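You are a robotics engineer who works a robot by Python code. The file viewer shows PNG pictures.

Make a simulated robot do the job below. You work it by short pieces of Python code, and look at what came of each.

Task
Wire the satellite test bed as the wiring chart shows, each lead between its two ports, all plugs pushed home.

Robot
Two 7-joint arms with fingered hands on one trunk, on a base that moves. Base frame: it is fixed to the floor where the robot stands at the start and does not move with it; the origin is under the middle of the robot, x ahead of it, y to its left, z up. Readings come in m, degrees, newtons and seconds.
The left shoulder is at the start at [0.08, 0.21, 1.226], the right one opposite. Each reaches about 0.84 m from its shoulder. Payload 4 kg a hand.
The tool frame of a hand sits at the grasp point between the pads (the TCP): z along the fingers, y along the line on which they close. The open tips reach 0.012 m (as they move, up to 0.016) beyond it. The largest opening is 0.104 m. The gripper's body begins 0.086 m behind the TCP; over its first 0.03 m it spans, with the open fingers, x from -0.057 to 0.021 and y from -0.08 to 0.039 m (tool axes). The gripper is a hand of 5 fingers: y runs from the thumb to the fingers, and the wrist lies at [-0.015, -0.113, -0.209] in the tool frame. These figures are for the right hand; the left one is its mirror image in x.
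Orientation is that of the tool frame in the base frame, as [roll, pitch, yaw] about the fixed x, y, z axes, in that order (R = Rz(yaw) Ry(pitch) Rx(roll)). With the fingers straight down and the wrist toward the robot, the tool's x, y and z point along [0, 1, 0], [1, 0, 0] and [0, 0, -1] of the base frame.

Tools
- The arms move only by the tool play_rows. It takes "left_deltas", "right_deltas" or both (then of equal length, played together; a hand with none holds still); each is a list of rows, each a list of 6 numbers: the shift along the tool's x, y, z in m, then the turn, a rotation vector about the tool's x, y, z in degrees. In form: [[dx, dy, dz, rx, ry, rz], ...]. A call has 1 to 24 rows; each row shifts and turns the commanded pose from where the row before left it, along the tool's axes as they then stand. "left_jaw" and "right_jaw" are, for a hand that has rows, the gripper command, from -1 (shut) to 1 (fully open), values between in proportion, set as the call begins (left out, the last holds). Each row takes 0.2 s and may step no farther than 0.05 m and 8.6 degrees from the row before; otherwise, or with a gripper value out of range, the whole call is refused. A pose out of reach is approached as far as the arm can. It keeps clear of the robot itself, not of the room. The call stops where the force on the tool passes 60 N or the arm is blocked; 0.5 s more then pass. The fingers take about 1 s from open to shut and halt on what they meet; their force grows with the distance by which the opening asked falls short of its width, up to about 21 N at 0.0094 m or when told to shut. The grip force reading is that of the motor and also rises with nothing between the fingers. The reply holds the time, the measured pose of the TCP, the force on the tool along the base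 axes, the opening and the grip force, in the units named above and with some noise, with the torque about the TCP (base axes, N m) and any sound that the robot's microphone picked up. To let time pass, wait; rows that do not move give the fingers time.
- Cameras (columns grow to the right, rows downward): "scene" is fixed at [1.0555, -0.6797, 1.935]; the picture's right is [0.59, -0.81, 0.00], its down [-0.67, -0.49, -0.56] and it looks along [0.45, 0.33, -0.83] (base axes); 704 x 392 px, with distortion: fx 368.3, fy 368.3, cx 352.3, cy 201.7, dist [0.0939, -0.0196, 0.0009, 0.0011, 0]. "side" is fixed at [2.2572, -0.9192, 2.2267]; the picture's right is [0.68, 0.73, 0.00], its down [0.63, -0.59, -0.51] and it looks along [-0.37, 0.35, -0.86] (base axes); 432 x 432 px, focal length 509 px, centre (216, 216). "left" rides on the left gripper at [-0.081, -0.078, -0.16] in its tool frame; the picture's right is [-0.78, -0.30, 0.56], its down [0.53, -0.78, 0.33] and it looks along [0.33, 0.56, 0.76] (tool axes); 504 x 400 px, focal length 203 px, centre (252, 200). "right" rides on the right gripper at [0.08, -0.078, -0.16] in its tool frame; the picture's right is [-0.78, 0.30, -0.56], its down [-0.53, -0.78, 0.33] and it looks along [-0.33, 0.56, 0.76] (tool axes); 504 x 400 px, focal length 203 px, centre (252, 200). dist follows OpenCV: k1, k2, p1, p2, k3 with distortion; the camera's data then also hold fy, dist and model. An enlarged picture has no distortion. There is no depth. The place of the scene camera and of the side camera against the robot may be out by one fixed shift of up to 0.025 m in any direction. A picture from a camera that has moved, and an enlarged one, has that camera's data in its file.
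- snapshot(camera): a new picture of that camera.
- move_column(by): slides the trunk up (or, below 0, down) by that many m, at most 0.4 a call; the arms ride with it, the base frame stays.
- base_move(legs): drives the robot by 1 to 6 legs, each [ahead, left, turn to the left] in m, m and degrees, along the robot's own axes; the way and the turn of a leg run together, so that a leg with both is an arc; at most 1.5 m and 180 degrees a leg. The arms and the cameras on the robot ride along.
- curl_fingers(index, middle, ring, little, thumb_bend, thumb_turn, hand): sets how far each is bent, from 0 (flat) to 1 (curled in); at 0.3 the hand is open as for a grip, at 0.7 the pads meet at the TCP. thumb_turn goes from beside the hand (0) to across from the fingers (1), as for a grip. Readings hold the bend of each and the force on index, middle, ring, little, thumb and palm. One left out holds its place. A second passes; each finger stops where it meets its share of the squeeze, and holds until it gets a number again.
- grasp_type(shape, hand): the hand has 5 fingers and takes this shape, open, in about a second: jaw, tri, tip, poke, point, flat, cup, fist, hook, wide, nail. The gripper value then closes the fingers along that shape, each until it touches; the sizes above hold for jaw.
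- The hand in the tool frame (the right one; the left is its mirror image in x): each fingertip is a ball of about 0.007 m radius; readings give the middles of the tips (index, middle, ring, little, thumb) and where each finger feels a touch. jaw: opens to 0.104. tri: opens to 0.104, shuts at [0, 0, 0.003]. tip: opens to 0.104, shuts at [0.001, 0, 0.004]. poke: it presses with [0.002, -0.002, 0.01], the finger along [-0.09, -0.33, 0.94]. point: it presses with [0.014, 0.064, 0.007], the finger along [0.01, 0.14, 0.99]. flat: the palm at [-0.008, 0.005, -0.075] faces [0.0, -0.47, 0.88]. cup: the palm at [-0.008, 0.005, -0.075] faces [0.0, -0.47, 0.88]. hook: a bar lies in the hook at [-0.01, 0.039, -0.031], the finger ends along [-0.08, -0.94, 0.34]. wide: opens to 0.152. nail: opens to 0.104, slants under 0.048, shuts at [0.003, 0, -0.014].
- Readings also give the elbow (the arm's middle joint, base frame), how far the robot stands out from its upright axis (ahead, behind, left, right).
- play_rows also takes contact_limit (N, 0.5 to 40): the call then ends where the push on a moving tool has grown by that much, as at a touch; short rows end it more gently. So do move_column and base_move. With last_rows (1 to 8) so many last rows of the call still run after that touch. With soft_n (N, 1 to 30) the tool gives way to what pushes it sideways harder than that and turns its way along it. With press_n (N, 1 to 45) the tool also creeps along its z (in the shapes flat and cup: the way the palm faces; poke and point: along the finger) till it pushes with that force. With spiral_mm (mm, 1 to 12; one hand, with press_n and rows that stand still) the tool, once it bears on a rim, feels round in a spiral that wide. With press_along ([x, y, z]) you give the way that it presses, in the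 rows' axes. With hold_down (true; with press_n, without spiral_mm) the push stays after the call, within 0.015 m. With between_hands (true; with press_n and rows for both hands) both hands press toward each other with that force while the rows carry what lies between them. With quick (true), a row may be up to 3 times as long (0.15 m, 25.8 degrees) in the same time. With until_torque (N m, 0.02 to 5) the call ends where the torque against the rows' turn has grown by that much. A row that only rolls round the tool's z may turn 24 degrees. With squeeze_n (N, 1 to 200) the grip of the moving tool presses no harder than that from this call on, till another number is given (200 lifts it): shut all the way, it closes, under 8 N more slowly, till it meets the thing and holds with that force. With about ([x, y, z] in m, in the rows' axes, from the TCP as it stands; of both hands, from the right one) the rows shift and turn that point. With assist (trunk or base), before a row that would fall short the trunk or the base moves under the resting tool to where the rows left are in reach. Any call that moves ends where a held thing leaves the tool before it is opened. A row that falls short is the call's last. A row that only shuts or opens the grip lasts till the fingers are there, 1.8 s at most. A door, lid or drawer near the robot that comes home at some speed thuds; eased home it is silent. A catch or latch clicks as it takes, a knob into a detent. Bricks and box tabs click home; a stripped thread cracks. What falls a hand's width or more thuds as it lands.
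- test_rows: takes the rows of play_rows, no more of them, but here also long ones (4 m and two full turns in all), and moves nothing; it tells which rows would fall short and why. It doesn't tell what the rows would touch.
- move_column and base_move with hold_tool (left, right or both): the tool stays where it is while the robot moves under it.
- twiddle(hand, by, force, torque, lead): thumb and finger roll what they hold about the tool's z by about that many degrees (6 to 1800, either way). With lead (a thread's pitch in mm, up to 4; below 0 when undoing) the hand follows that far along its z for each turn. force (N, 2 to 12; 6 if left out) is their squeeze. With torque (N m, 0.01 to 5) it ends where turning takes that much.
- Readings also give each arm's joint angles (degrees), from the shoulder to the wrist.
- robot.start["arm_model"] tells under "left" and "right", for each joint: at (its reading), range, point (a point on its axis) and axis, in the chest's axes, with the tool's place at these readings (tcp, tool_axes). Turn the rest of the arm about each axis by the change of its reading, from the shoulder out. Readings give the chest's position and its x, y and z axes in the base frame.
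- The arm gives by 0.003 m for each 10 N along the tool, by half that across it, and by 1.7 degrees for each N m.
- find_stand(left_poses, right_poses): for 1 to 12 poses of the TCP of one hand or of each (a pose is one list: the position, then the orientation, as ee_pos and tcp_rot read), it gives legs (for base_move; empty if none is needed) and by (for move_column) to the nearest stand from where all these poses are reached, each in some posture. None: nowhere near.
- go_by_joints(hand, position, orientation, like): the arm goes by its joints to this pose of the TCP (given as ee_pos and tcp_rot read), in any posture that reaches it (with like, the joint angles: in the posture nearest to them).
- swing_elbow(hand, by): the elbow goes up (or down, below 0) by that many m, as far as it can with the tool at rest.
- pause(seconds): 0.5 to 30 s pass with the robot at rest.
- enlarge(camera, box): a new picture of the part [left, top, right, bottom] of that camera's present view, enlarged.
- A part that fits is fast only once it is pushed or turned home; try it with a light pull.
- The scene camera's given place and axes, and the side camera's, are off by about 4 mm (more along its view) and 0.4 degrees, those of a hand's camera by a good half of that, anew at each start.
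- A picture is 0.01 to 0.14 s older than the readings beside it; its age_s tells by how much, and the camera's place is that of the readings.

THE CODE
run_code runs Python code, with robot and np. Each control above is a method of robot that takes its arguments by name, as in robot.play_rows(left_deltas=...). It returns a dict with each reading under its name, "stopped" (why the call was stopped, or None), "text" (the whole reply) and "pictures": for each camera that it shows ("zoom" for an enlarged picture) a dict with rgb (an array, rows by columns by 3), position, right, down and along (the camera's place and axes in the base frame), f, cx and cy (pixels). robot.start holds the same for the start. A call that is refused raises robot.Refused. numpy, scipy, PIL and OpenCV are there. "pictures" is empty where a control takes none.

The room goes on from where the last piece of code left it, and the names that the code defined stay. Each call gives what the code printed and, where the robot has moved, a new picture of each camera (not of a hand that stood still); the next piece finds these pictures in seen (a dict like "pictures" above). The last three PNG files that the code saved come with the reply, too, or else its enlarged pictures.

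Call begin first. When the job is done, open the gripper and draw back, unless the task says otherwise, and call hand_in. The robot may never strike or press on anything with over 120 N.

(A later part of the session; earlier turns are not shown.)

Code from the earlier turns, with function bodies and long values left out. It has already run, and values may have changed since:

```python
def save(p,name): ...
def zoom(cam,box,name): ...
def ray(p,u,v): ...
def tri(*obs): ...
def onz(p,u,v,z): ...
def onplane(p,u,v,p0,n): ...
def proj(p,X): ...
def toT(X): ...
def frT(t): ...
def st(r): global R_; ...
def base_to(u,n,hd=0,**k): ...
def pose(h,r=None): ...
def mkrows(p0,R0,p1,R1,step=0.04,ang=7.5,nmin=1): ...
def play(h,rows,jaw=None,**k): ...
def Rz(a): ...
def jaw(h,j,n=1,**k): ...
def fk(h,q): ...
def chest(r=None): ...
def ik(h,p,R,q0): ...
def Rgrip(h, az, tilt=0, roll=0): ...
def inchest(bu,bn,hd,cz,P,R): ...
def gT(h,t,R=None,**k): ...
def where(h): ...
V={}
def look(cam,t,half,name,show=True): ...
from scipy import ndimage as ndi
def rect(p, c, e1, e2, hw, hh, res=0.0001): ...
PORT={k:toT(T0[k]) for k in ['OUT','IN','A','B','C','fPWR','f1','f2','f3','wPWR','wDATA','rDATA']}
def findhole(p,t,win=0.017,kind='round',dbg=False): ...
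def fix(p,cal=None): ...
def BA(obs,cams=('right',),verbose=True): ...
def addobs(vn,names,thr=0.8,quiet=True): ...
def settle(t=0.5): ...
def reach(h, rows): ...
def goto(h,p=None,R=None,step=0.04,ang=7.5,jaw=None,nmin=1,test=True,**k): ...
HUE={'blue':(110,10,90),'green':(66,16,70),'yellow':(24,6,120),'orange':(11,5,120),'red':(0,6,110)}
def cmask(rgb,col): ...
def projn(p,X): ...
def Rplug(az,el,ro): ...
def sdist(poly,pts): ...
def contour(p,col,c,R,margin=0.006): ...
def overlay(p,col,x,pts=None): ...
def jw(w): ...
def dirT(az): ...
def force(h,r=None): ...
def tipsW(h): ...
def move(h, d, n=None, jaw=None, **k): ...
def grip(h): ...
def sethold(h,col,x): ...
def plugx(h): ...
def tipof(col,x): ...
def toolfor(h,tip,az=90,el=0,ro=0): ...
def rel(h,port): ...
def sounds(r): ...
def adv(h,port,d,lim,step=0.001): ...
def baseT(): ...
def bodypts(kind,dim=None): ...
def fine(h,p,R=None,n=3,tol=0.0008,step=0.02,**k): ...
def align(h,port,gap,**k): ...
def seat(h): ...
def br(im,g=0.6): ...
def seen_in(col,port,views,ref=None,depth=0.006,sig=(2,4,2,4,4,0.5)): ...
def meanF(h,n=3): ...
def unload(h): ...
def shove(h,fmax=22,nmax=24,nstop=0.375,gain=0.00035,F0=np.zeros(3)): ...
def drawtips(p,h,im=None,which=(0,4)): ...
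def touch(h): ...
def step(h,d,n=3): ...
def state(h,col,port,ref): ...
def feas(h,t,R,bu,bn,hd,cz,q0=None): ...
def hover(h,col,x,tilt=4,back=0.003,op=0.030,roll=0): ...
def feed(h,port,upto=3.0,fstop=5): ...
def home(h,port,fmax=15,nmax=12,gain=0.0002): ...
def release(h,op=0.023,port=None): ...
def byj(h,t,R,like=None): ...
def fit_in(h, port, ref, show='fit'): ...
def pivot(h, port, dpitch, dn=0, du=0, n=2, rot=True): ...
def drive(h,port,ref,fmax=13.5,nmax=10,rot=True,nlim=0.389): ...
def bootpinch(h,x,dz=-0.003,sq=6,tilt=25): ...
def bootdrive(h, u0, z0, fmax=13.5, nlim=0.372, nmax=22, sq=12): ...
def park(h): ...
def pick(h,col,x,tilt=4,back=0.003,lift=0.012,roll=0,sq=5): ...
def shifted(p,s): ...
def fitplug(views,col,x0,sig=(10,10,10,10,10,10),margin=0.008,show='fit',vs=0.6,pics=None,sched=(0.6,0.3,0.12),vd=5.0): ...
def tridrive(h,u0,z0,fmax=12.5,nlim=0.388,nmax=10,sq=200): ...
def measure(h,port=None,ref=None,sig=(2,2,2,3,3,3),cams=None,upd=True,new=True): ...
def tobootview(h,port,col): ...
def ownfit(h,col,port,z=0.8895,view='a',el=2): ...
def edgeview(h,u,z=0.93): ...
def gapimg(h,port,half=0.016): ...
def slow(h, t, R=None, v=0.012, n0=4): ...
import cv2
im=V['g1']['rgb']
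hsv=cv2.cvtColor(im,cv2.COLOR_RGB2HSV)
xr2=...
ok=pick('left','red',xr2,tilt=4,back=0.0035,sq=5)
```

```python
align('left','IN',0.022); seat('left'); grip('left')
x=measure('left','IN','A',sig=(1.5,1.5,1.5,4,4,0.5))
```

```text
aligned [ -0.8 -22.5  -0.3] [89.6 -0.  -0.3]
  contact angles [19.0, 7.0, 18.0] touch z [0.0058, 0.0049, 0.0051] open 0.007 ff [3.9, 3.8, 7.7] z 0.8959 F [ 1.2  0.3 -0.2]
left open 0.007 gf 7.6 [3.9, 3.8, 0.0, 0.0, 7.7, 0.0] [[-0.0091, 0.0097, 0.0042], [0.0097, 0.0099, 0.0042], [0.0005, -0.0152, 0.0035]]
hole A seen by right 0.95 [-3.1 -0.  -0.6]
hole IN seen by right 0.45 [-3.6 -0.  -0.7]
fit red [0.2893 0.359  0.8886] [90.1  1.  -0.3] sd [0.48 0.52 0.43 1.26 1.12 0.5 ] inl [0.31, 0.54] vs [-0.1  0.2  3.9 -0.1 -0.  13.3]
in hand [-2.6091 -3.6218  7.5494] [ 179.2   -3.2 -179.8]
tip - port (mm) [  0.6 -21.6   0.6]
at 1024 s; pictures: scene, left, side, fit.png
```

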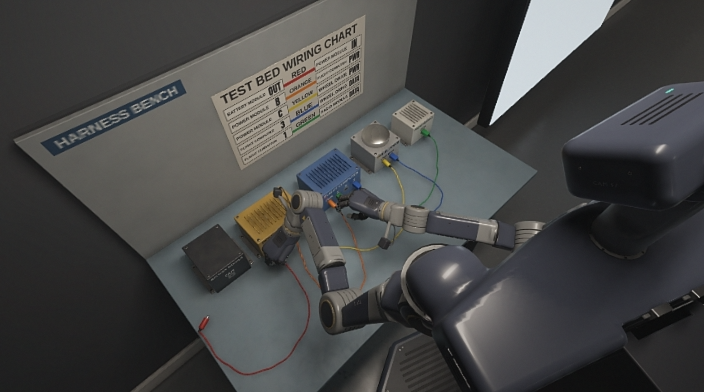

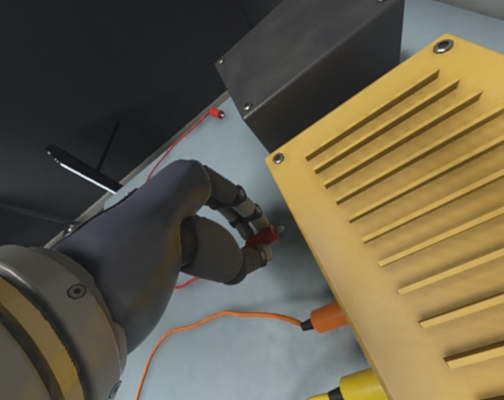

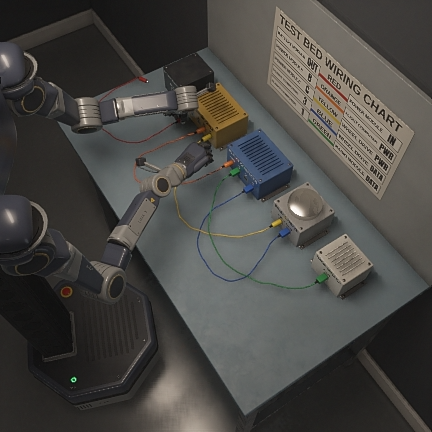

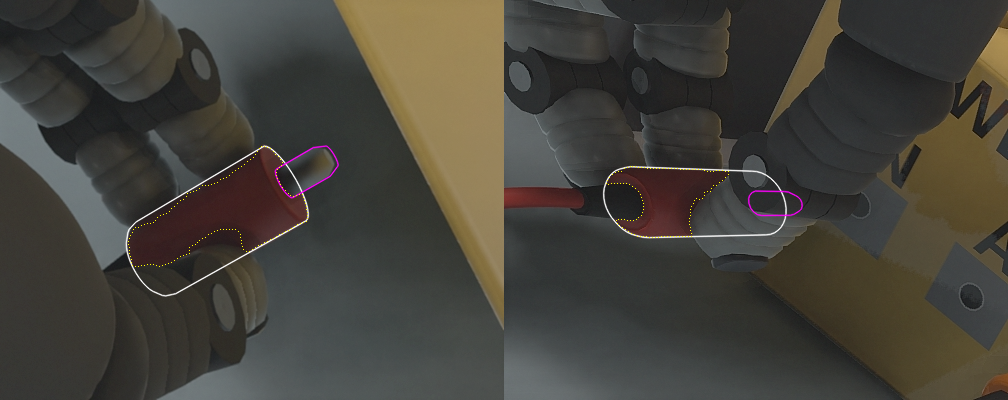

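```python
jaw('left',-1,1,squeeze_n=7)
align('left','IN',0.008); seat('left')
ok=feed('left','IN',6,fstop=5.5); seat('left'); where('left')
x=measure('left','IN','A',sig=(1.5,1.5,1.5,4,4,0.5),upd=False)
```

```text
aligned [ 0.2 -8.2  0.7] [89.6 -0.3 -0. ]
  contact angles [8.0, 11.0, 14.0] touch z [0.0049, 0.0051, 0.0048] open 0.0085 ff [3.3, 3.4, 6.7] z 0.8967 F [-0.4  0.3  0.3]
 feed [-0.4 -4.1  0.3] F [ 0.4 -0.1 -0.1] []
 feed [-0.4 -2.7 -1.1] F [ 0.3 -0.   0.1] []
 feed [-0.4  1.3  0.5] F [ 1.  -1.1  0.2] []
 feed [-0.   1.5  0.6] F [ 0.7 -2.6  0.6] []
 feed [ 0.3  3.8 -0.2] F [-0.9 -6.6  0.8] []
  contact angles [10.0, 13.0, 12.0] touch z [0.0051, 0.0057, 0.005] open 0.007 ff [2.6, 4.3, 7.5] z 0.8958 F [-0.9 -6.6  0.8]
left T [0.2851 0.3815 0.8958] q [36.8, 41.8, -46.6, 55.2, -6.7, -96.6, 108.6] elbow [0.284 0.071 1.103] F [-0.9 -6.6  0.8] open 0.007
hole A seen by right 0.91 [-2.2 -0.   0.8]
hole IN seen by right 0.4 [ 6.5  0.  -5.7]
fit red [0.2885 0.3829 0.8898] [84.3  0.5 -0.1] sd [0.49 0.55 0.43 1.48 1.19 0.5 ] inl [0.21, 0.55] vs [ 0.3  0.2  0.6 -0.  -0.  14.3]
tip - port (mm) [2.3 2.2 1.6]
at 1031 s; pictures: scene, left, side, fit.png
```

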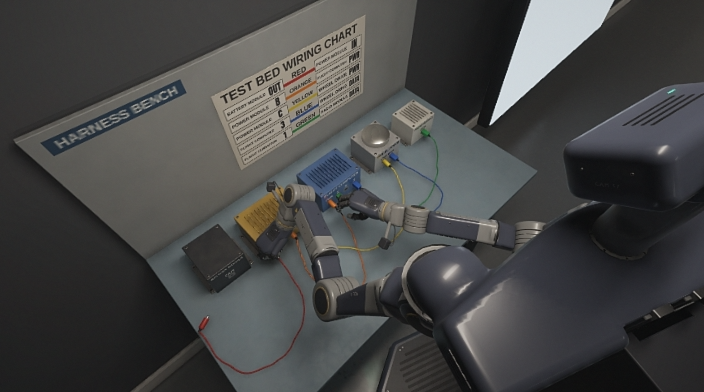

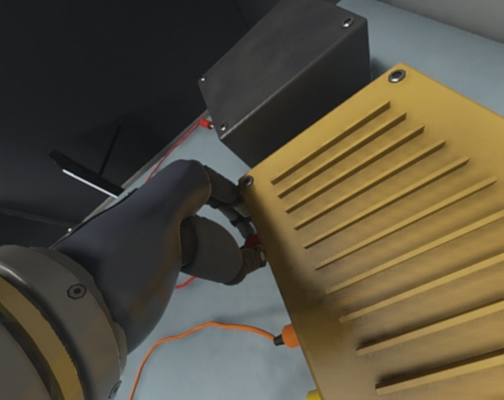

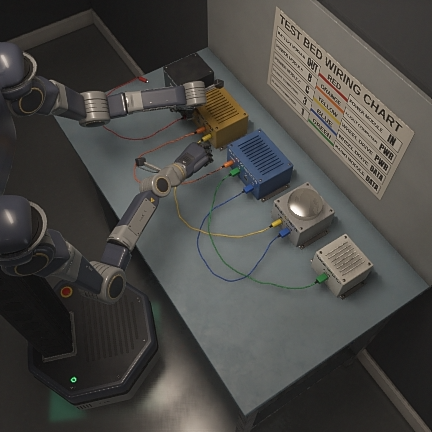

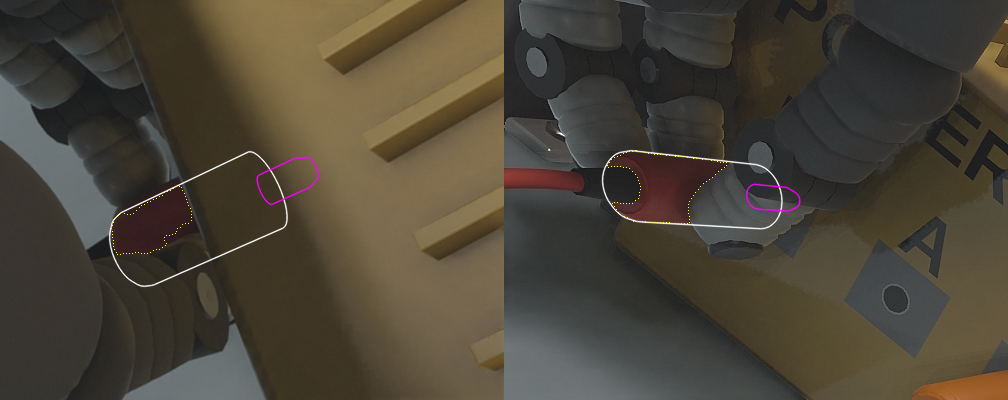

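```python
y=fit_in('left','IN','A'); grip('left'); touch('left'); where('right')
look('right',PORT['IN']+[0,-0.012,0],0.035,'o1')
```

```text
in hole: depth -3.0 yaw 2.7 pitch -4.8 [-0.4  0.3] ref 0.89
left open 0.007 gf 6.5 [2.6, 4.3, 0.1, 0.1, 7.5, 0.1] [[-0.0081, 0.0099, 0.004], [0.0079, 0.0108, 0.0044], [0.0013, -0.0147, 0.004]]
  touch dir [array([ 6.,  1., -1.]), array([ 5.8, -0.1, -1.3]), array([-4.6, -0.2, -1. ])] ff [2.6, 4.3, 7.5] T [0.2851 0.3815 0.8958] F [-0.9 -6.6  0.8]
right T [0.5144 0.3035 0.9595] q [-17.2, 23.1, -39.4, 69.6, -30.3, -21.5, 47.3] elbow [ 0.766 -0.144  1.053] F [0.6 0.7 0.8] open 0.0211
at 1031 s; pictures: fit.png, o1.png
```

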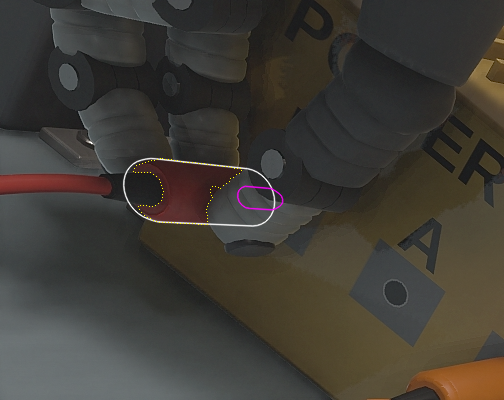

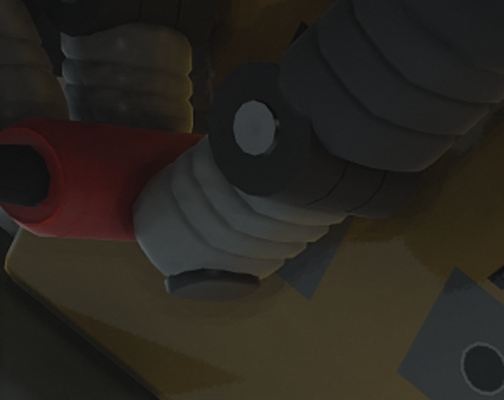

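```python
t=toT(pose('left')[0])
ok=tridrive('left',t[0]+0.0013,t[2]+0.0015,fmax=13,nlim=0.3885); print(ok); seat('left'); grip('left')
x=measure('left','IN','A',sig=(1.5,3,1.5,4,4,0.5),upd=False)
```

```text
step [0.2832 0.3826 0.8966] F [-0.1 -5.8 -0.1] [] 0.0068
 step [0.285  0.3841 0.8968] F [ 1.3 -7.8  0.9] [] 0.0056
      8.5 11.3 22.1
 step [0.285  0.3853 0.8959] F [  0.2 -11.1   1.1] [] 0.006
      9.7 11.7 21.6
 step [0.2871 0.3855 0.8988] F [ -1.  -10.4   0.7] [] 0.006
      10.3 11.7 20.6
 step [0.2856 0.3882 0.8975] F [ -0.  -10.6  -1.2] [] 0.006
      11.5 11.3 20.8
 step [0.2856 0.3886 0.8974] F [ -0.8 -12.5   0.1] ['heard: snap'] 0.006
      13.2 11.3 20.8
True
  contact angles [23.0, 4.0, 9.0] touch z [0.0053, 0.0037, 0.0041] open 0.006 ff [13.2, 11.3, 20.8] z 0.8974 F [ -0.8 -12.5   0.1]
left open 0.006 gf 21.1 [13.2, 11.3, 0.0, 0.0, 20.8, 0.0] [[-0.0078, 0.0093, 0.0036], [0.0089, 0.0088, 0.0034], [0.0002, -0.0148, 0.0032]]
hole A seen by right 0.91 [-1.5 -0.   0.9]
hole IN seen by right 0.35 [-1.2  0.   6.5]
fit red [0.2896 0.3881 0.8904] [88.9 -1.5 -0.1] sd [0.59 0.6  0.49 2.4  1.69 0.5 ] inl [0.25, 0.51] vs [ 0.2  0.3  0.8 -0.  -0.  12.5]
tip - port (mm) [1.5 7.5 1.4]
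at 1036 s; pictures: scene, left, side, fit.png
```

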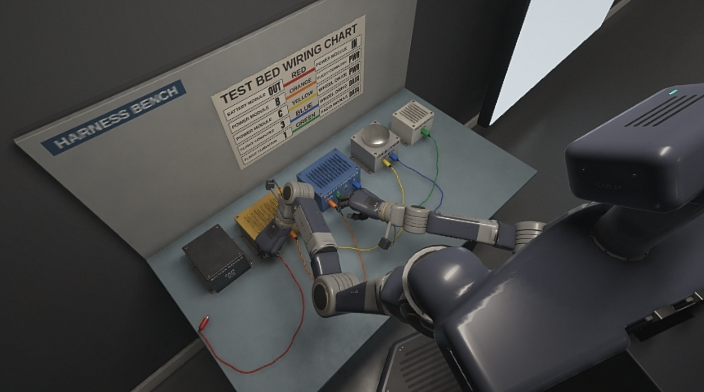

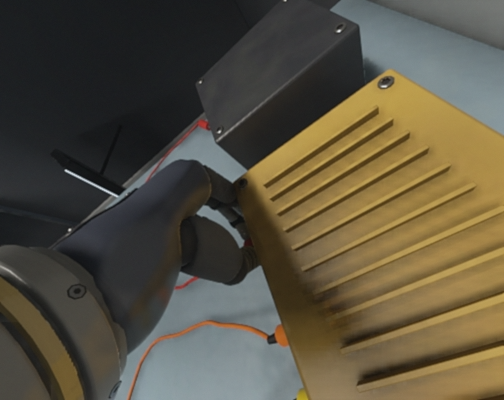

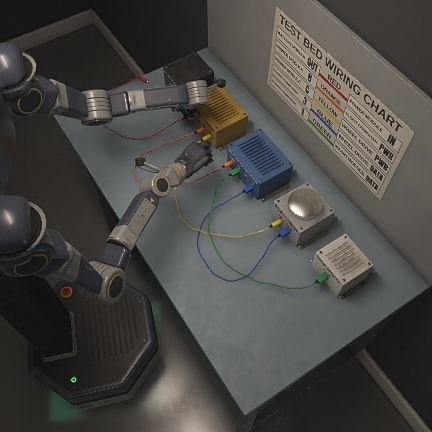

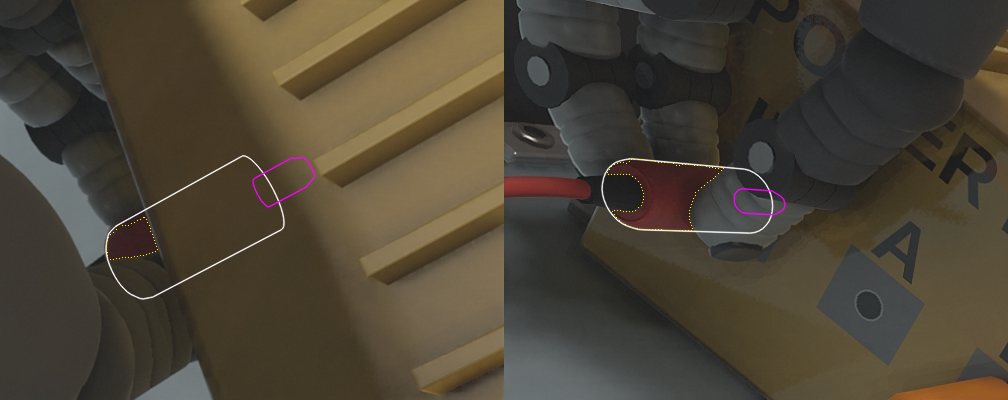

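```python
F,s=step('left',[0,0.0008,0],2)
jaw('left',-1,1,squeeze_n=10)
release('left',op=0.021,port='IN'); where('left')
look('right',PORT['IN']+[0.02,-0.012,0],0.05,'o1')
```

```text
 step [0.2873 0.3883 0.8974] F [ -0.4 -12.7   0.7] [] 0.006
  unload F [ -1.7 -12.4  -0.8] [0.2873 0.3883 0.8973] []
  unload F [-0.7 -6.2  0.9] [0.2862 0.3869 0.8979] []
  unload F [-1.5 -1.2  0. ] [0.287  0.387  0.8976] []
left open 0.0226 gf 0.0 [0.5, 0.1, 0.1, 0.1, 0.1, 0.0] [[-0.0084, 0.0192, 0.0035], [0.0086, 0.0171, 0.0048], [-0.0002, -0.0193, 0.0035]]
[ 0.3  0.1 -0.2]
left T [0.2875 0.3415 0.9407] q [52.0, 23.7, -53.6, 86.4, -23.1, -95.1, 114.1] elbow [ 0.283 -0.02   1.059] F [ 0.2  0.6 -0.1] open 0.0217
at 1045 s; pictures: scene, left, side, chk.png, o1.png
```

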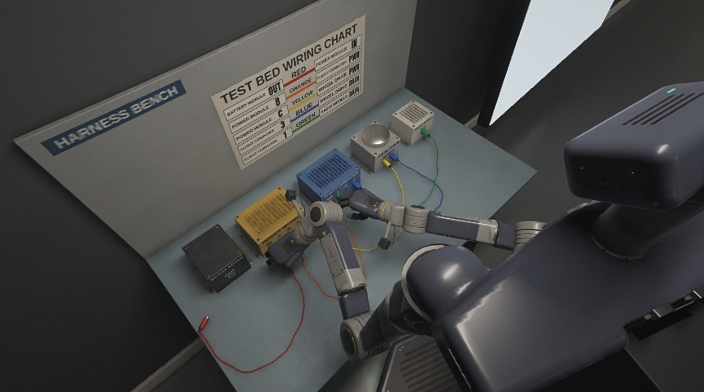

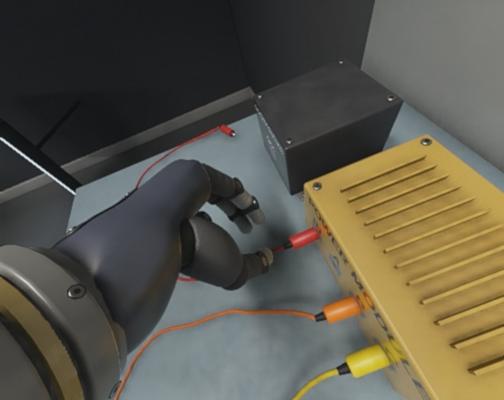

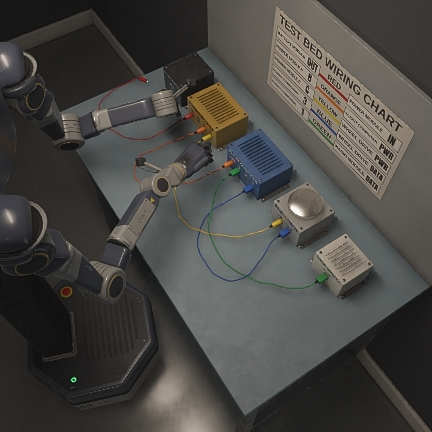

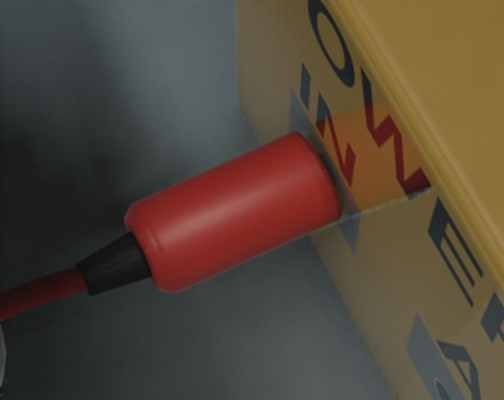

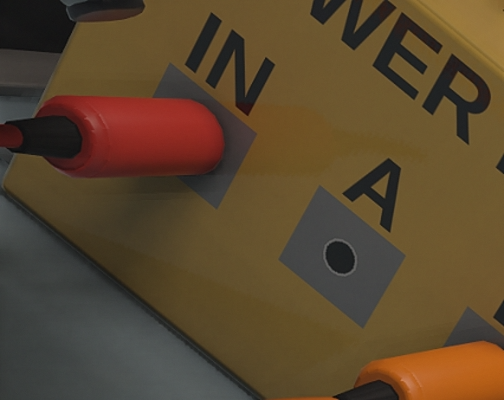

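```python
edgeview('left',PORT['IN'][0]-0.02)
a=gapimg('left','IN'); b=gapimg('left','B')
save(np.hstack([a,b]),'gap.png')
look('left',[0.025,0.33,0.858],0.07,'r1')
```

```text
IN cam [0.3469 0.4025 1.0986]
B cam [0.3469 0.4025 1.0986]
at 1047 s; pictures: scene, left, side, gap.png, r1.png
```

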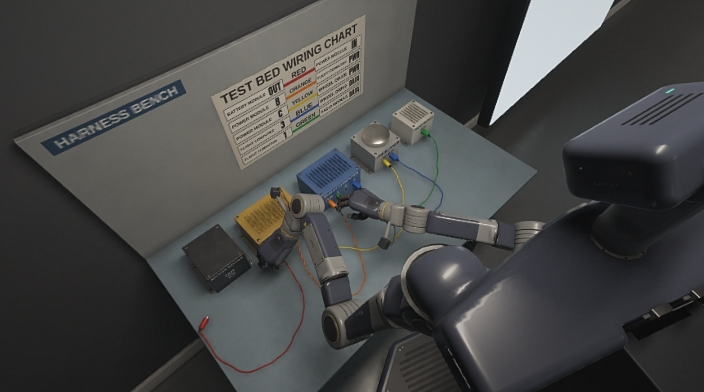

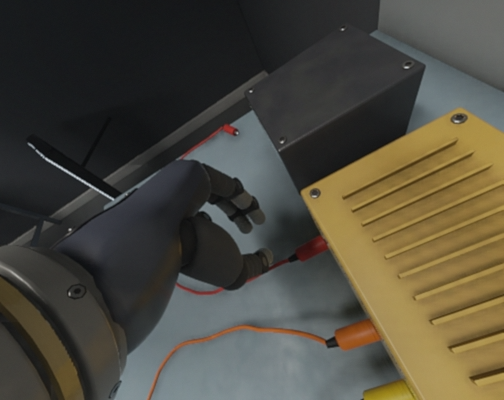

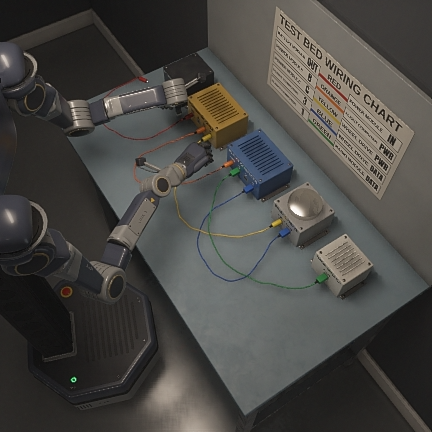

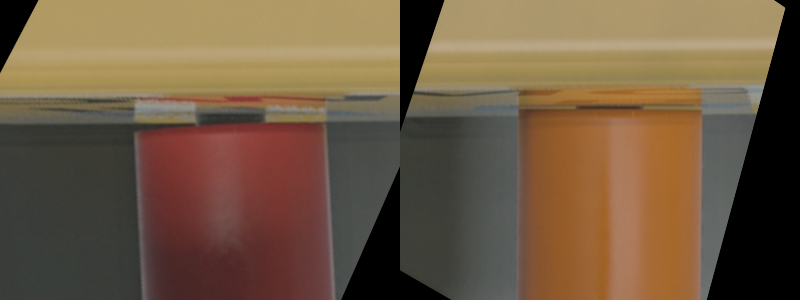

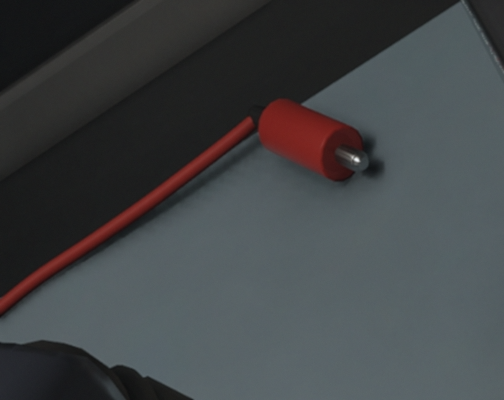

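```python
h='left'
gT(h,[PORT['IN'][0],0.335,0.935],Rgrip(h,90,25,0))
st(robot.grasp_type(shape='tip',hand=h)); jaw(h,jw(0.022),3)
look(h,PORT['IN']+[0,-0.02,0],0.04,'a',show=False)
x=ownfit(h,'red','IN',z=0.8895,el=0)
print((tipof('red',x)-PORT['IN'])*1000)
```

```text
fit red [0.2891 0.39   0.8898] [92.9 -0.2  0. ] sd [0.21 0.17 0.5  0.48 0.99 0.5 ] inl [0.37] vs [ 0.   0.  31.2]
[-0.7408  9.3333  1.3459]
at 1051 s; pictures: scene, left, side, f0.png
```

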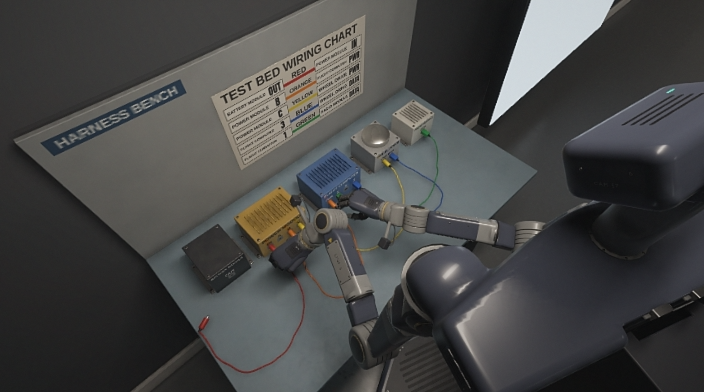

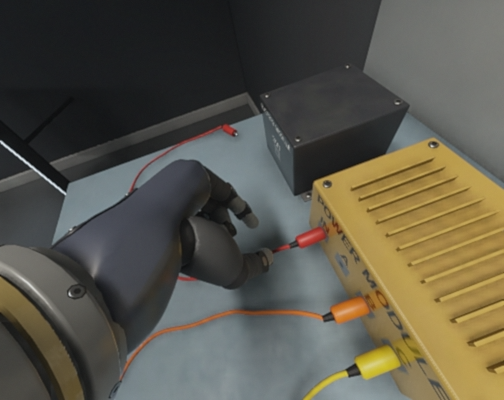

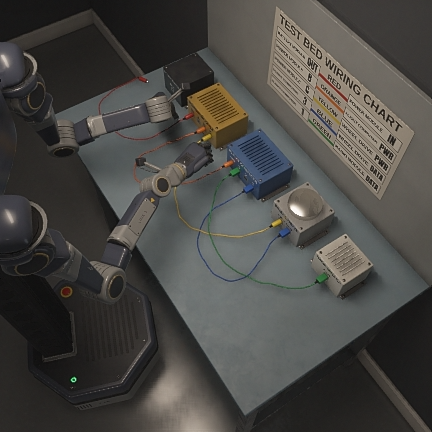

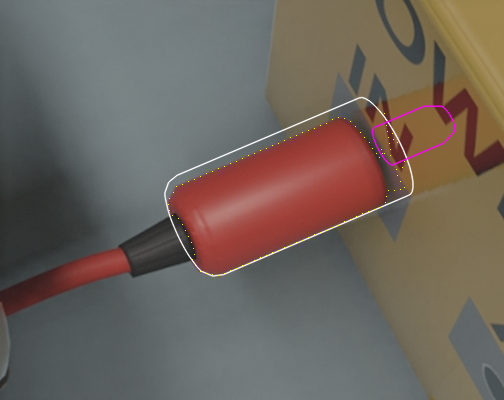

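```python
HUE['red']=(0,6,100)
x0=np.r_[PORT['IN'][0],PORT['IN'][1]+0.0085-0.015-0.0095,0.8895,91,0,0]
x=fitplug(['a'],'red',x0,sig=(4,4,0.5,3,1,0.5),vs=0.1,margin=0.002,sched=(1.5,0.6,0.3,0.12),show='f0',vd=1.5)
print((tipof('red',x)-PORT['IN'])*1000)
```

```text
fit red [0.2901 0.3886 0.8901] [92.9 -0.  -0.1] sd [0.19 0.16 0.47 0.36 0.93 0.5 ] inl [0.91] vs [0. 0. 5.]
[0.245  7.96   1.6593]
at 1051 s; pictures: f0.png
```

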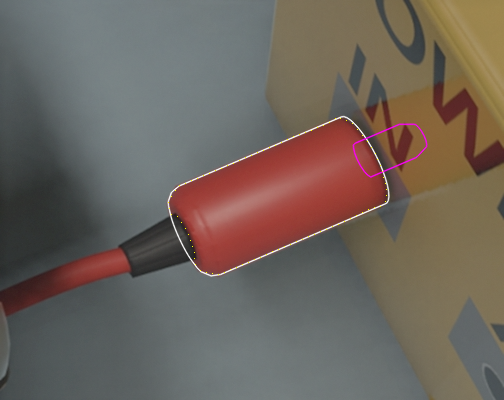

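```python
tc=bootpinch('left',x); where('left')
look('right',PORT['IN']+[0,-0.03,0],0.045,'o1')
```

```text
left T [0.2903 0.3635 0.8913] q [50.7, 24.0, -55.7, 75.7, -23.9, -85.1, 123.0] elbow [ 0.283 -0.017  1.056] F [-0.4  0.1  0.1] open 0.0218
left open 0.0 gf 5.5 [6.4, 0.0, 0.0, 0.1, 5.4, 0.0] [[-0.0012, 0.006, 0.0047], [0.0093, -0.002, -0.0559], [0.0002, -0.009, 0.0036]]
  touch dir [array([3.8, 0.8, 3.1]), None, array([-5.5,  0.7,  2.7])] ff [6.4, 0.0, 5.4] T [0.2901 0.3636 0.8911] F [-0.6 -0.7 -0.2]
left T [0.2901 0.3636 0.8911] q [50.6, 24.1, -55.7, 75.6, -23.9, -85.1, 123.1] elbow [ 0.283 -0.017  1.056] F [-0.6 -0.7 -0.2] open 0.0
at 1058 s; pictures: scene, left, side, o1.png
```

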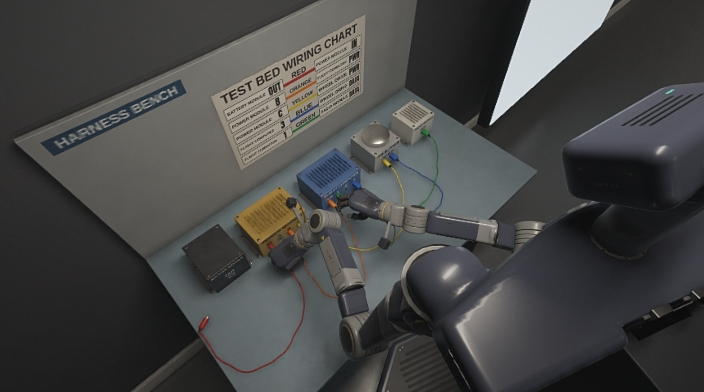

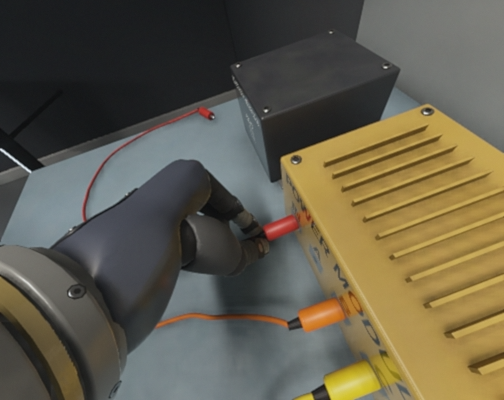

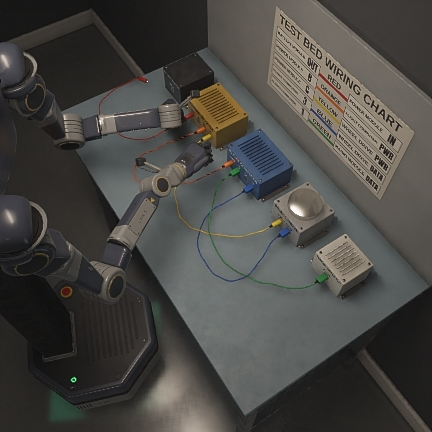

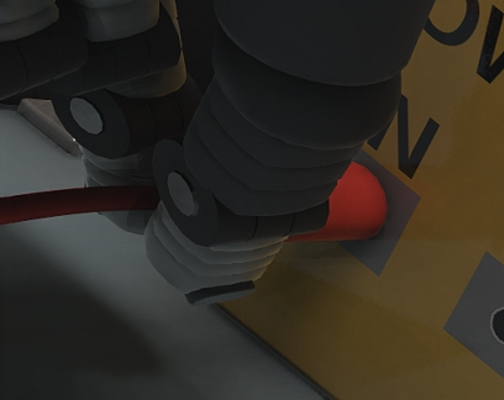

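```python
h='left'
jaw(h,jw(0.014),2); move(h,[-0.0012,0,0.0025],2); jaw(h,-1,1,squeeze_n=6); meanF(h,3); grip(h); touch(h)
t=toT(pose(h)[0]); u0=t[0]-0.0005; z0=t[2]
jaw(h,-1,2,squeeze_n=12)
for k in range(10):
    t=toT(pose(h)[0]); F=force(h)
    F,s=step(h,[np.clip(0.4*(u0-t[0]),-.001,.001),0.0018,np.clip(0.4*(z0-t[2]),-.001,.001)],2)
    if F[1]<-11.5 or R_['stopped'] or toT(pose(h)[0])[1]>0.373: break
touch(h)
```

```text
left open 0.0018 gf 5.3 [5.6, 0.0, 0.0, 0.0, 5.2, 0.1] [[-0.0006, 0.007, 0.0039], [0.0086, -0.004, -0.0576], [0.0005, -0.0087, 0.0033]]
  touch dir [array([3.8, 1.6, 0.6]), None, array([-5.5,  1. ,  1.8])] ff [5.6, 0.0, 5.2] T [0.2903 0.3636 0.8915] F [ 0.1 -0.3  0. ]
 step [0.2903 0.364  0.8914] F [-0.3 -2.5 -0.1] [] 0.0011
 step [0.2904 0.3643 0.8912] F [-0.3 -4.4 -0.3] [] 0.0011
 step [0.2879 0.3651 0.8923] F [-0.7 -7.8 -0.4] [] 0.001
 step [0.2888 0.3676 0.8914] F [-1.  -9.5 -0.1] [] 0.0008
 step [0.2881 0.367  0.8912] F [-2.1 -9.7 -0.2] [] 0.0007
 step [0.2889 0.3679 0.8917] F [ -2.2 -14.1   0. ] [] 0.0007
  touch dir [array([1.5, 2.9, 2.1]), None, array([-4.8,  0.6,  2.6])] ff [15.7, 0.0, 8.1] T [0.2889 0.3679 0.8917] F [ -2.2 -14.1   0. ]
at 1067 s; pictures: scene, left, side
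```

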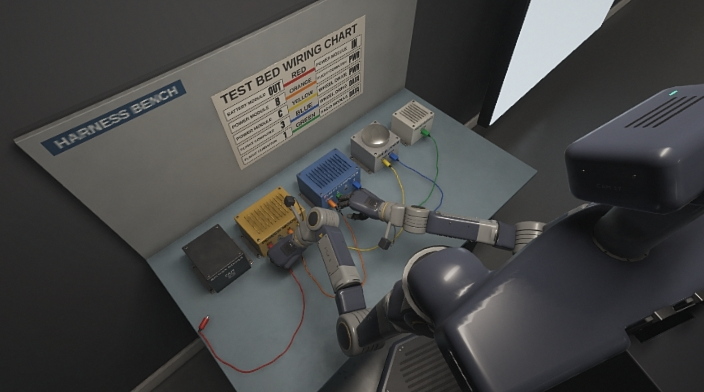

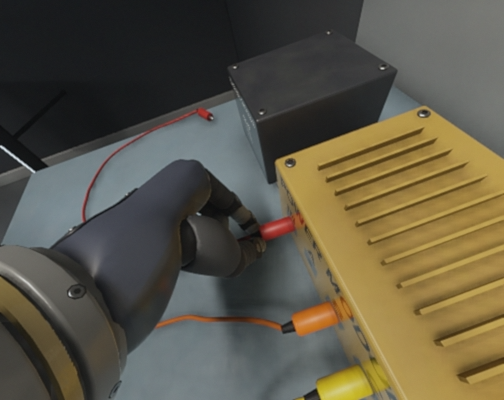

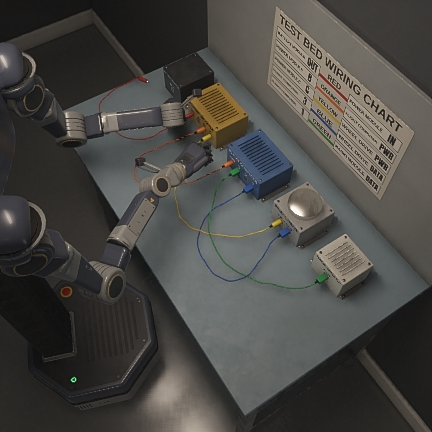

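```python
release('left',op=0.02,port='IN')
edgeview('left',PORT['IN'][0]-0.02)
a=gapimg('left','IN'); b=gapimg('left','B')
save(np.hstack([a,b]),'gap.png')
```

```text
unload F [ -2.5 -14.9   0.5] [0.289  0.3679 0.8916] []
  unload F [-2.2 -8.3  0.7] [0.2888 0.3673 0.892 ] []
  unload F [-1.9 -2.9 -0.1] [0.29   0.3674 0.8901] []
left open 0.021 gf 0.1 [0.0, 0.1, 0.0, 0.0, 0.1, 0.1] [[-0.0004, 0.0173, 0.0038], [0.007, -0.0039, -0.0481], [0.0, -0.0182, 0.0027]]
[-0.3  0.2  0.1]
IN cam [0.346  0.4035 1.0973]
B cam [0.346  0.4035 1.0973]
at 1077 s; pictures: scene, left, side, chk.png, gap.png
```

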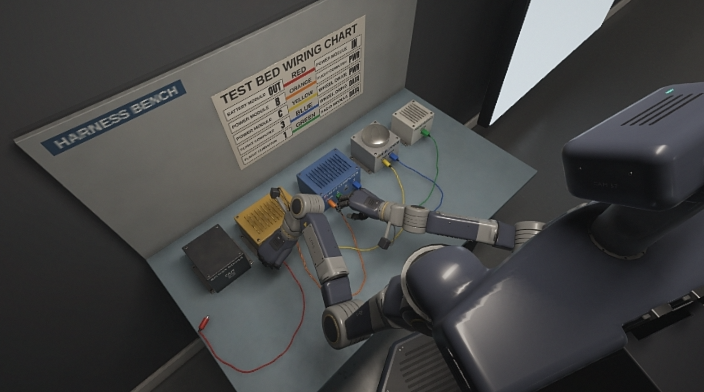

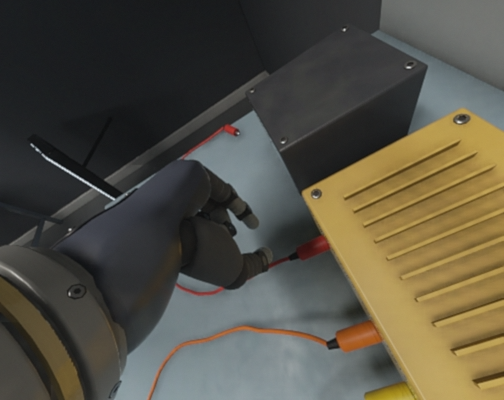

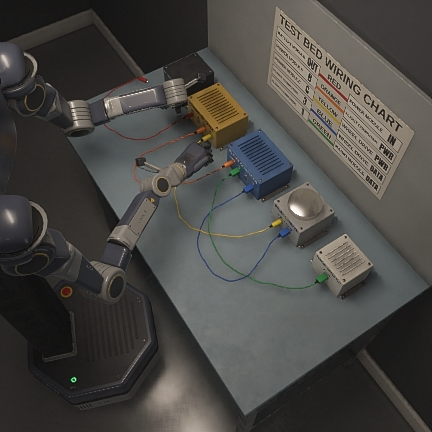

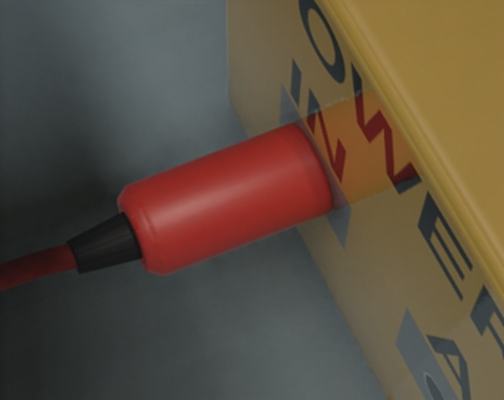

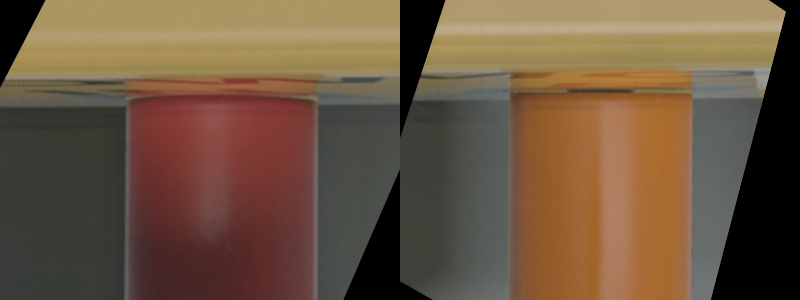

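```python
h='left'
gT(h,[0.25,0.28,0.98],Rgrip(h,80,8,0))
st(robot.grasp_type(shape='tri',hand=h)); jaw(h,jw(0.028),3)
gT(h,[0.17,0.27,0.97],Rgrip(h,70,8,0)); where(h)
p=look(h,[0.015,0.31,0.858],0.07,'r1')
HUE['red']=(0,7,90)
m=cmask(p['rgb'],'red'); d=ndi.distance_transform_edt(m); j=np.unravel_index(d.argmax(),d.shape)
for (bu,bn,hd) in [(0.526,-0.252,-19.8),(0.40,-0.25,-19.8),(0.36,-0.25,-19.8),(0.40,-0.24,-10),(0.4,-0.22,0)]:
    print((bu,bn,hd))
    print('  Lpick',feas('left',[0.015,0.31,0.86],Rgrip('left',45,4,0),bu,bn,hd,1.335))
    print('  Lins',feas('left',[0.15,0.388,0.896],Rgrip('left',90,4,0),bu,bn,hd,1.335))
    print('  Lboot',feas('left',[0.15,0.368,0.894],Rgrip('left',90,25,0),bu,bn,hd,1.335))
    print('  Robs',feas('right',[0.375,0.305,0.96],Rgrip('right',198,0,36),bu,bn,hd,1.335))
```

```text
left T [0.1685 0.2704 0.97  ] q [85.1, 18.5, -57.4, 102.1, -14.1, -88.9, 64.0] elbow [ 0.27  -0.085  1.05 ] F [-0.4  0.6  0. ] open 0.0275
(np.int64(89), np.int64(359)) (p, u, v, z)
(0.526, -0.252, -19.8)
  Lpick (array([ 90.,  36., -54.,  60.,  17., -48.,  26.]), np.float64(0.0))
  Lins (array([ 50.,  45., -46.,  49.,  -7., -84.,  98.]), np.float64(0.0))
  Lboot (array([ 67.,  27., -52.,  72., -19., -70., 107.]), np.float64(0.0))
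  Robs (array([-43.,  40., -39.,  46., -49., -32.,  81.]), np.float64(0.0))
(0.4, -0.25, -19.8)
  Lpick (array([ 90.,  22., -62.,  78.,  -1., -57.,  42.]), np.float64(0.0))
  Lins (array([ 36.,  43., -46.,  53.,  -7., -95., 110.]), np.float64(0.0))
  Lboot (array([ 52.,  26., -56.,  74., -22., -84., 122.]), np.float64(0.0))
  Robs (array([-21.,  25., -38.,  67., -34., -22.,  52.]), np.float64(0.0))
(0.36, -0.25, -19.8)
  Lpick (array([ 88.,  19., -63.,  81.,  -6., -60.,  46.]), np.float64(0.0))
  Lins (array([ 31.,  44., -46.,  51.,  -6., -97., 114.]), np.float64(0.0))
  Lboot (array([ 45.,  27., -55.,  73., -22., -88., 127.]), np.float64(0.0))
  Robs (array([-10.,  23., -43.,  71., -24., -20.,  41.]), np.float64(0.0))
(0.4, -0.24, -10)
  Lpick (array([ 75.,  25., -64.,  76.,  -2., -59.,  49.]), np.float64(0.0))
  Lins (array([ 21.,  48., -46.,  44.,  -4., -93., 112.]), np.float64(0.0))
  Lboot (array([ 35.,  31., -55.,  68., -19., -85., 126.]), np.float64(0.0))
  Robs (array([-11.,  15., -35.,  78., -35., -24.,  46.]), np.float64(0.0))
(0.4, -0.22, 0)
  Lpick (array([ 60.,  28., -65.,  74.,  -2., -59.,  55.]), np.float64(0.0))
  Lins (array([  6.,  52., -46.,  37.,  -1., -91., 114.]), np.float64(0.0))
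  Lboot (array([ 20.,  34., -55.,  64., -16., -85., 129.]), np.float64(0.0))
  Robs (array([ -5.,   3., -28.,  89., -37., -24.,  40.]), np.float64(0.0))
at 1082 s; pictures: scene, left, side, r1.png
```

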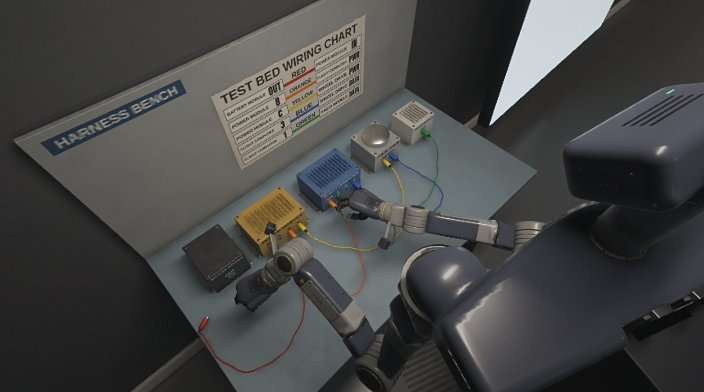

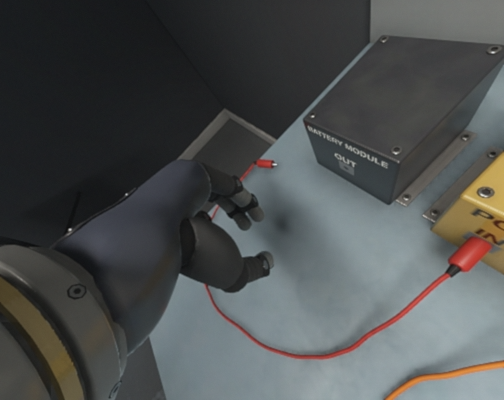

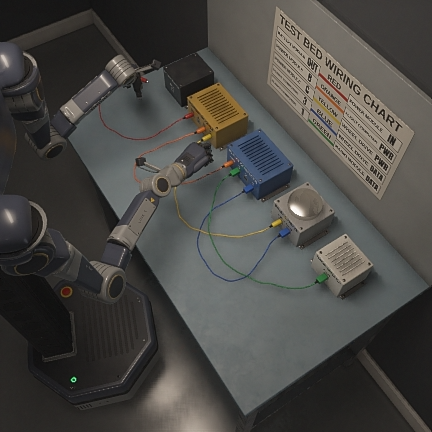

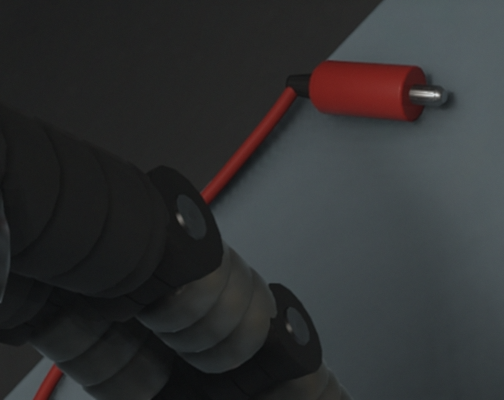

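```python
c=toT(onz(fix(p),359,89,0.858)); print(c)
move('left',[0.04,-0.01,0.0],3)
base_to(0.405,-0.252,-19.8); where('left'); where('right')
look('left',c,0.06,'g0',show=False)
xr1=fitplug(['g0'],'red',np.r_[c[:2],0.858,50,0,0],sig=(15,15,0.3,30,0.5,0.3),margin=0.02,sched=(3,1.5,0.6,0.3,0.12),vd=1,show='f0')
```

```text
[0.0158 0.3507 0.858 ]
base [ 0.4033 -0.2497] -19.92 None
left T [0.0827 0.2594 0.968 ] q [82.8, 13.4, -59.5, 106.1, -19.8, -91.5, 66.5] elbow [ 0.172 -0.09   1.039] F [0.6 0.1 0. ] open 0.0275
right T [0.3876 0.3062 0.9589] q [-17.1, 23.1, -39.5, 69.6, -30.2, -21.5, 47.2] elbow [ 0.642 -0.142  1.056] F [-1.   0.4  0.3] open 0.0211
fit red [0.0181 0.3516 0.8583] [27.7  0.  -0. ] sd [0.66 0.6  0.29 0.31 0.49 0.3 ] inl [0.89] vs [0.5 0.5 2.8]
at 1085 s; pictures: scene, right, left, side, f0.png
```

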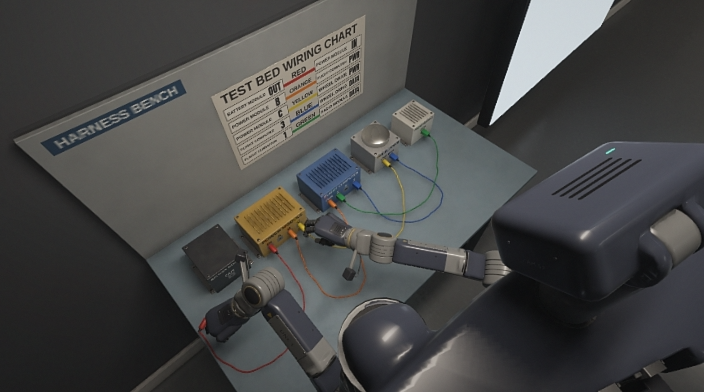

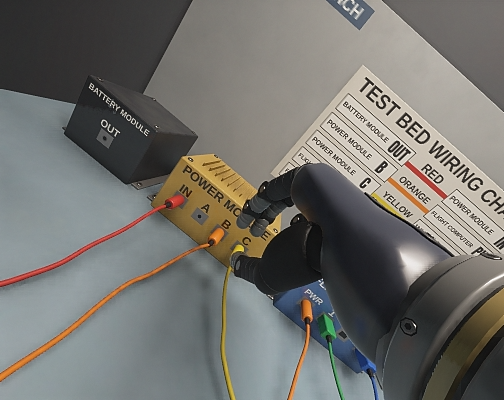

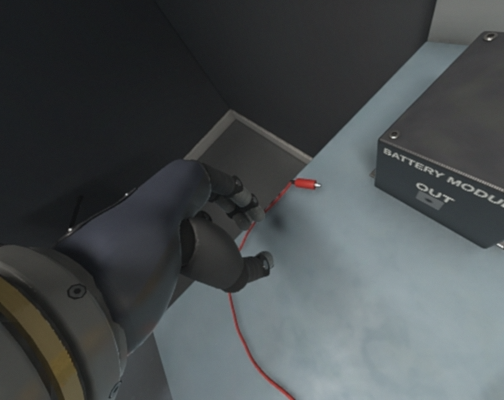

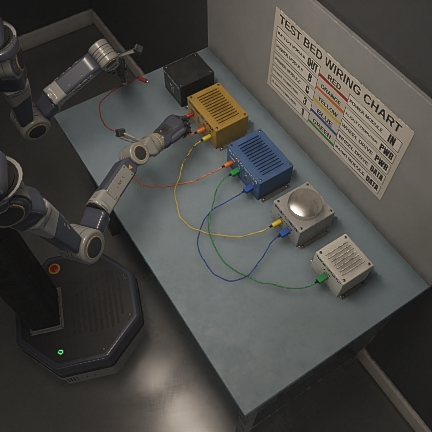

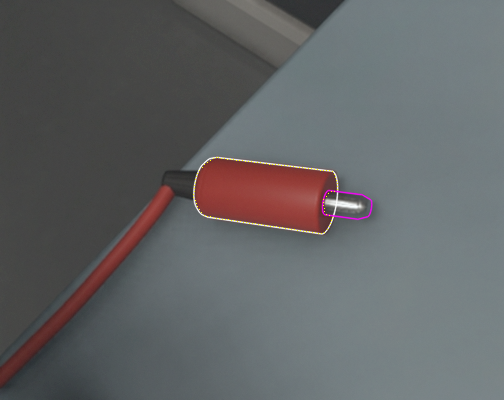

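```python
b=baseT(); print(b, feas('left',[0.015,0.35,0.86],Rgrip('left',28,4,0),b[0],b[1],-19.9,1.335), robot.start['arm_model']['left']['range'])
gT('left',[0.03,0.33,0.95],Rgrip('left',35,4,0)); where('left')
xr1=hover('left','red',xr1,tilt=4,op=0.028)
```

```text
[ 0.4033 -0.2497  0.    ] (array([ 85.,  31., -60.,  69.,  17., -49.,  22.]), np.float64(0.0)) [[-107.0, 107.0], [-66.0, 124.0], [-147.0, 147.0], [2.0, 147.0], [-164.0, 164.0], [-115.0, 115.0], [-172.0, 172.0]]
left T [0.0291 0.3298 0.9493] q [87.3, 29.1, -57.7, 88.8, 10.6, -69.8, 30.0] elbow [ 0.096 -0.065  1.071] F [-0.2 -0.  -0.8] open 0.0275
left T [0.0156 0.3516 0.8888] q [86.3, 31.2, -59.2, 74.2, 18.2, -54.9, 21.0] elbow [ 0.087 -0.063  1.074] F [ 0.1 -0.1  0.2] open 0.0275
fit red [0.0189 0.3522 0.858 ] [28.  0.  0.] sd [0.68 0.6  0.3  0.34 0.49 0.3 ] inl [0.66] vs [0.1 0.  6.9]
at 1089 s; pictures: scene, left, side, f0.png
```

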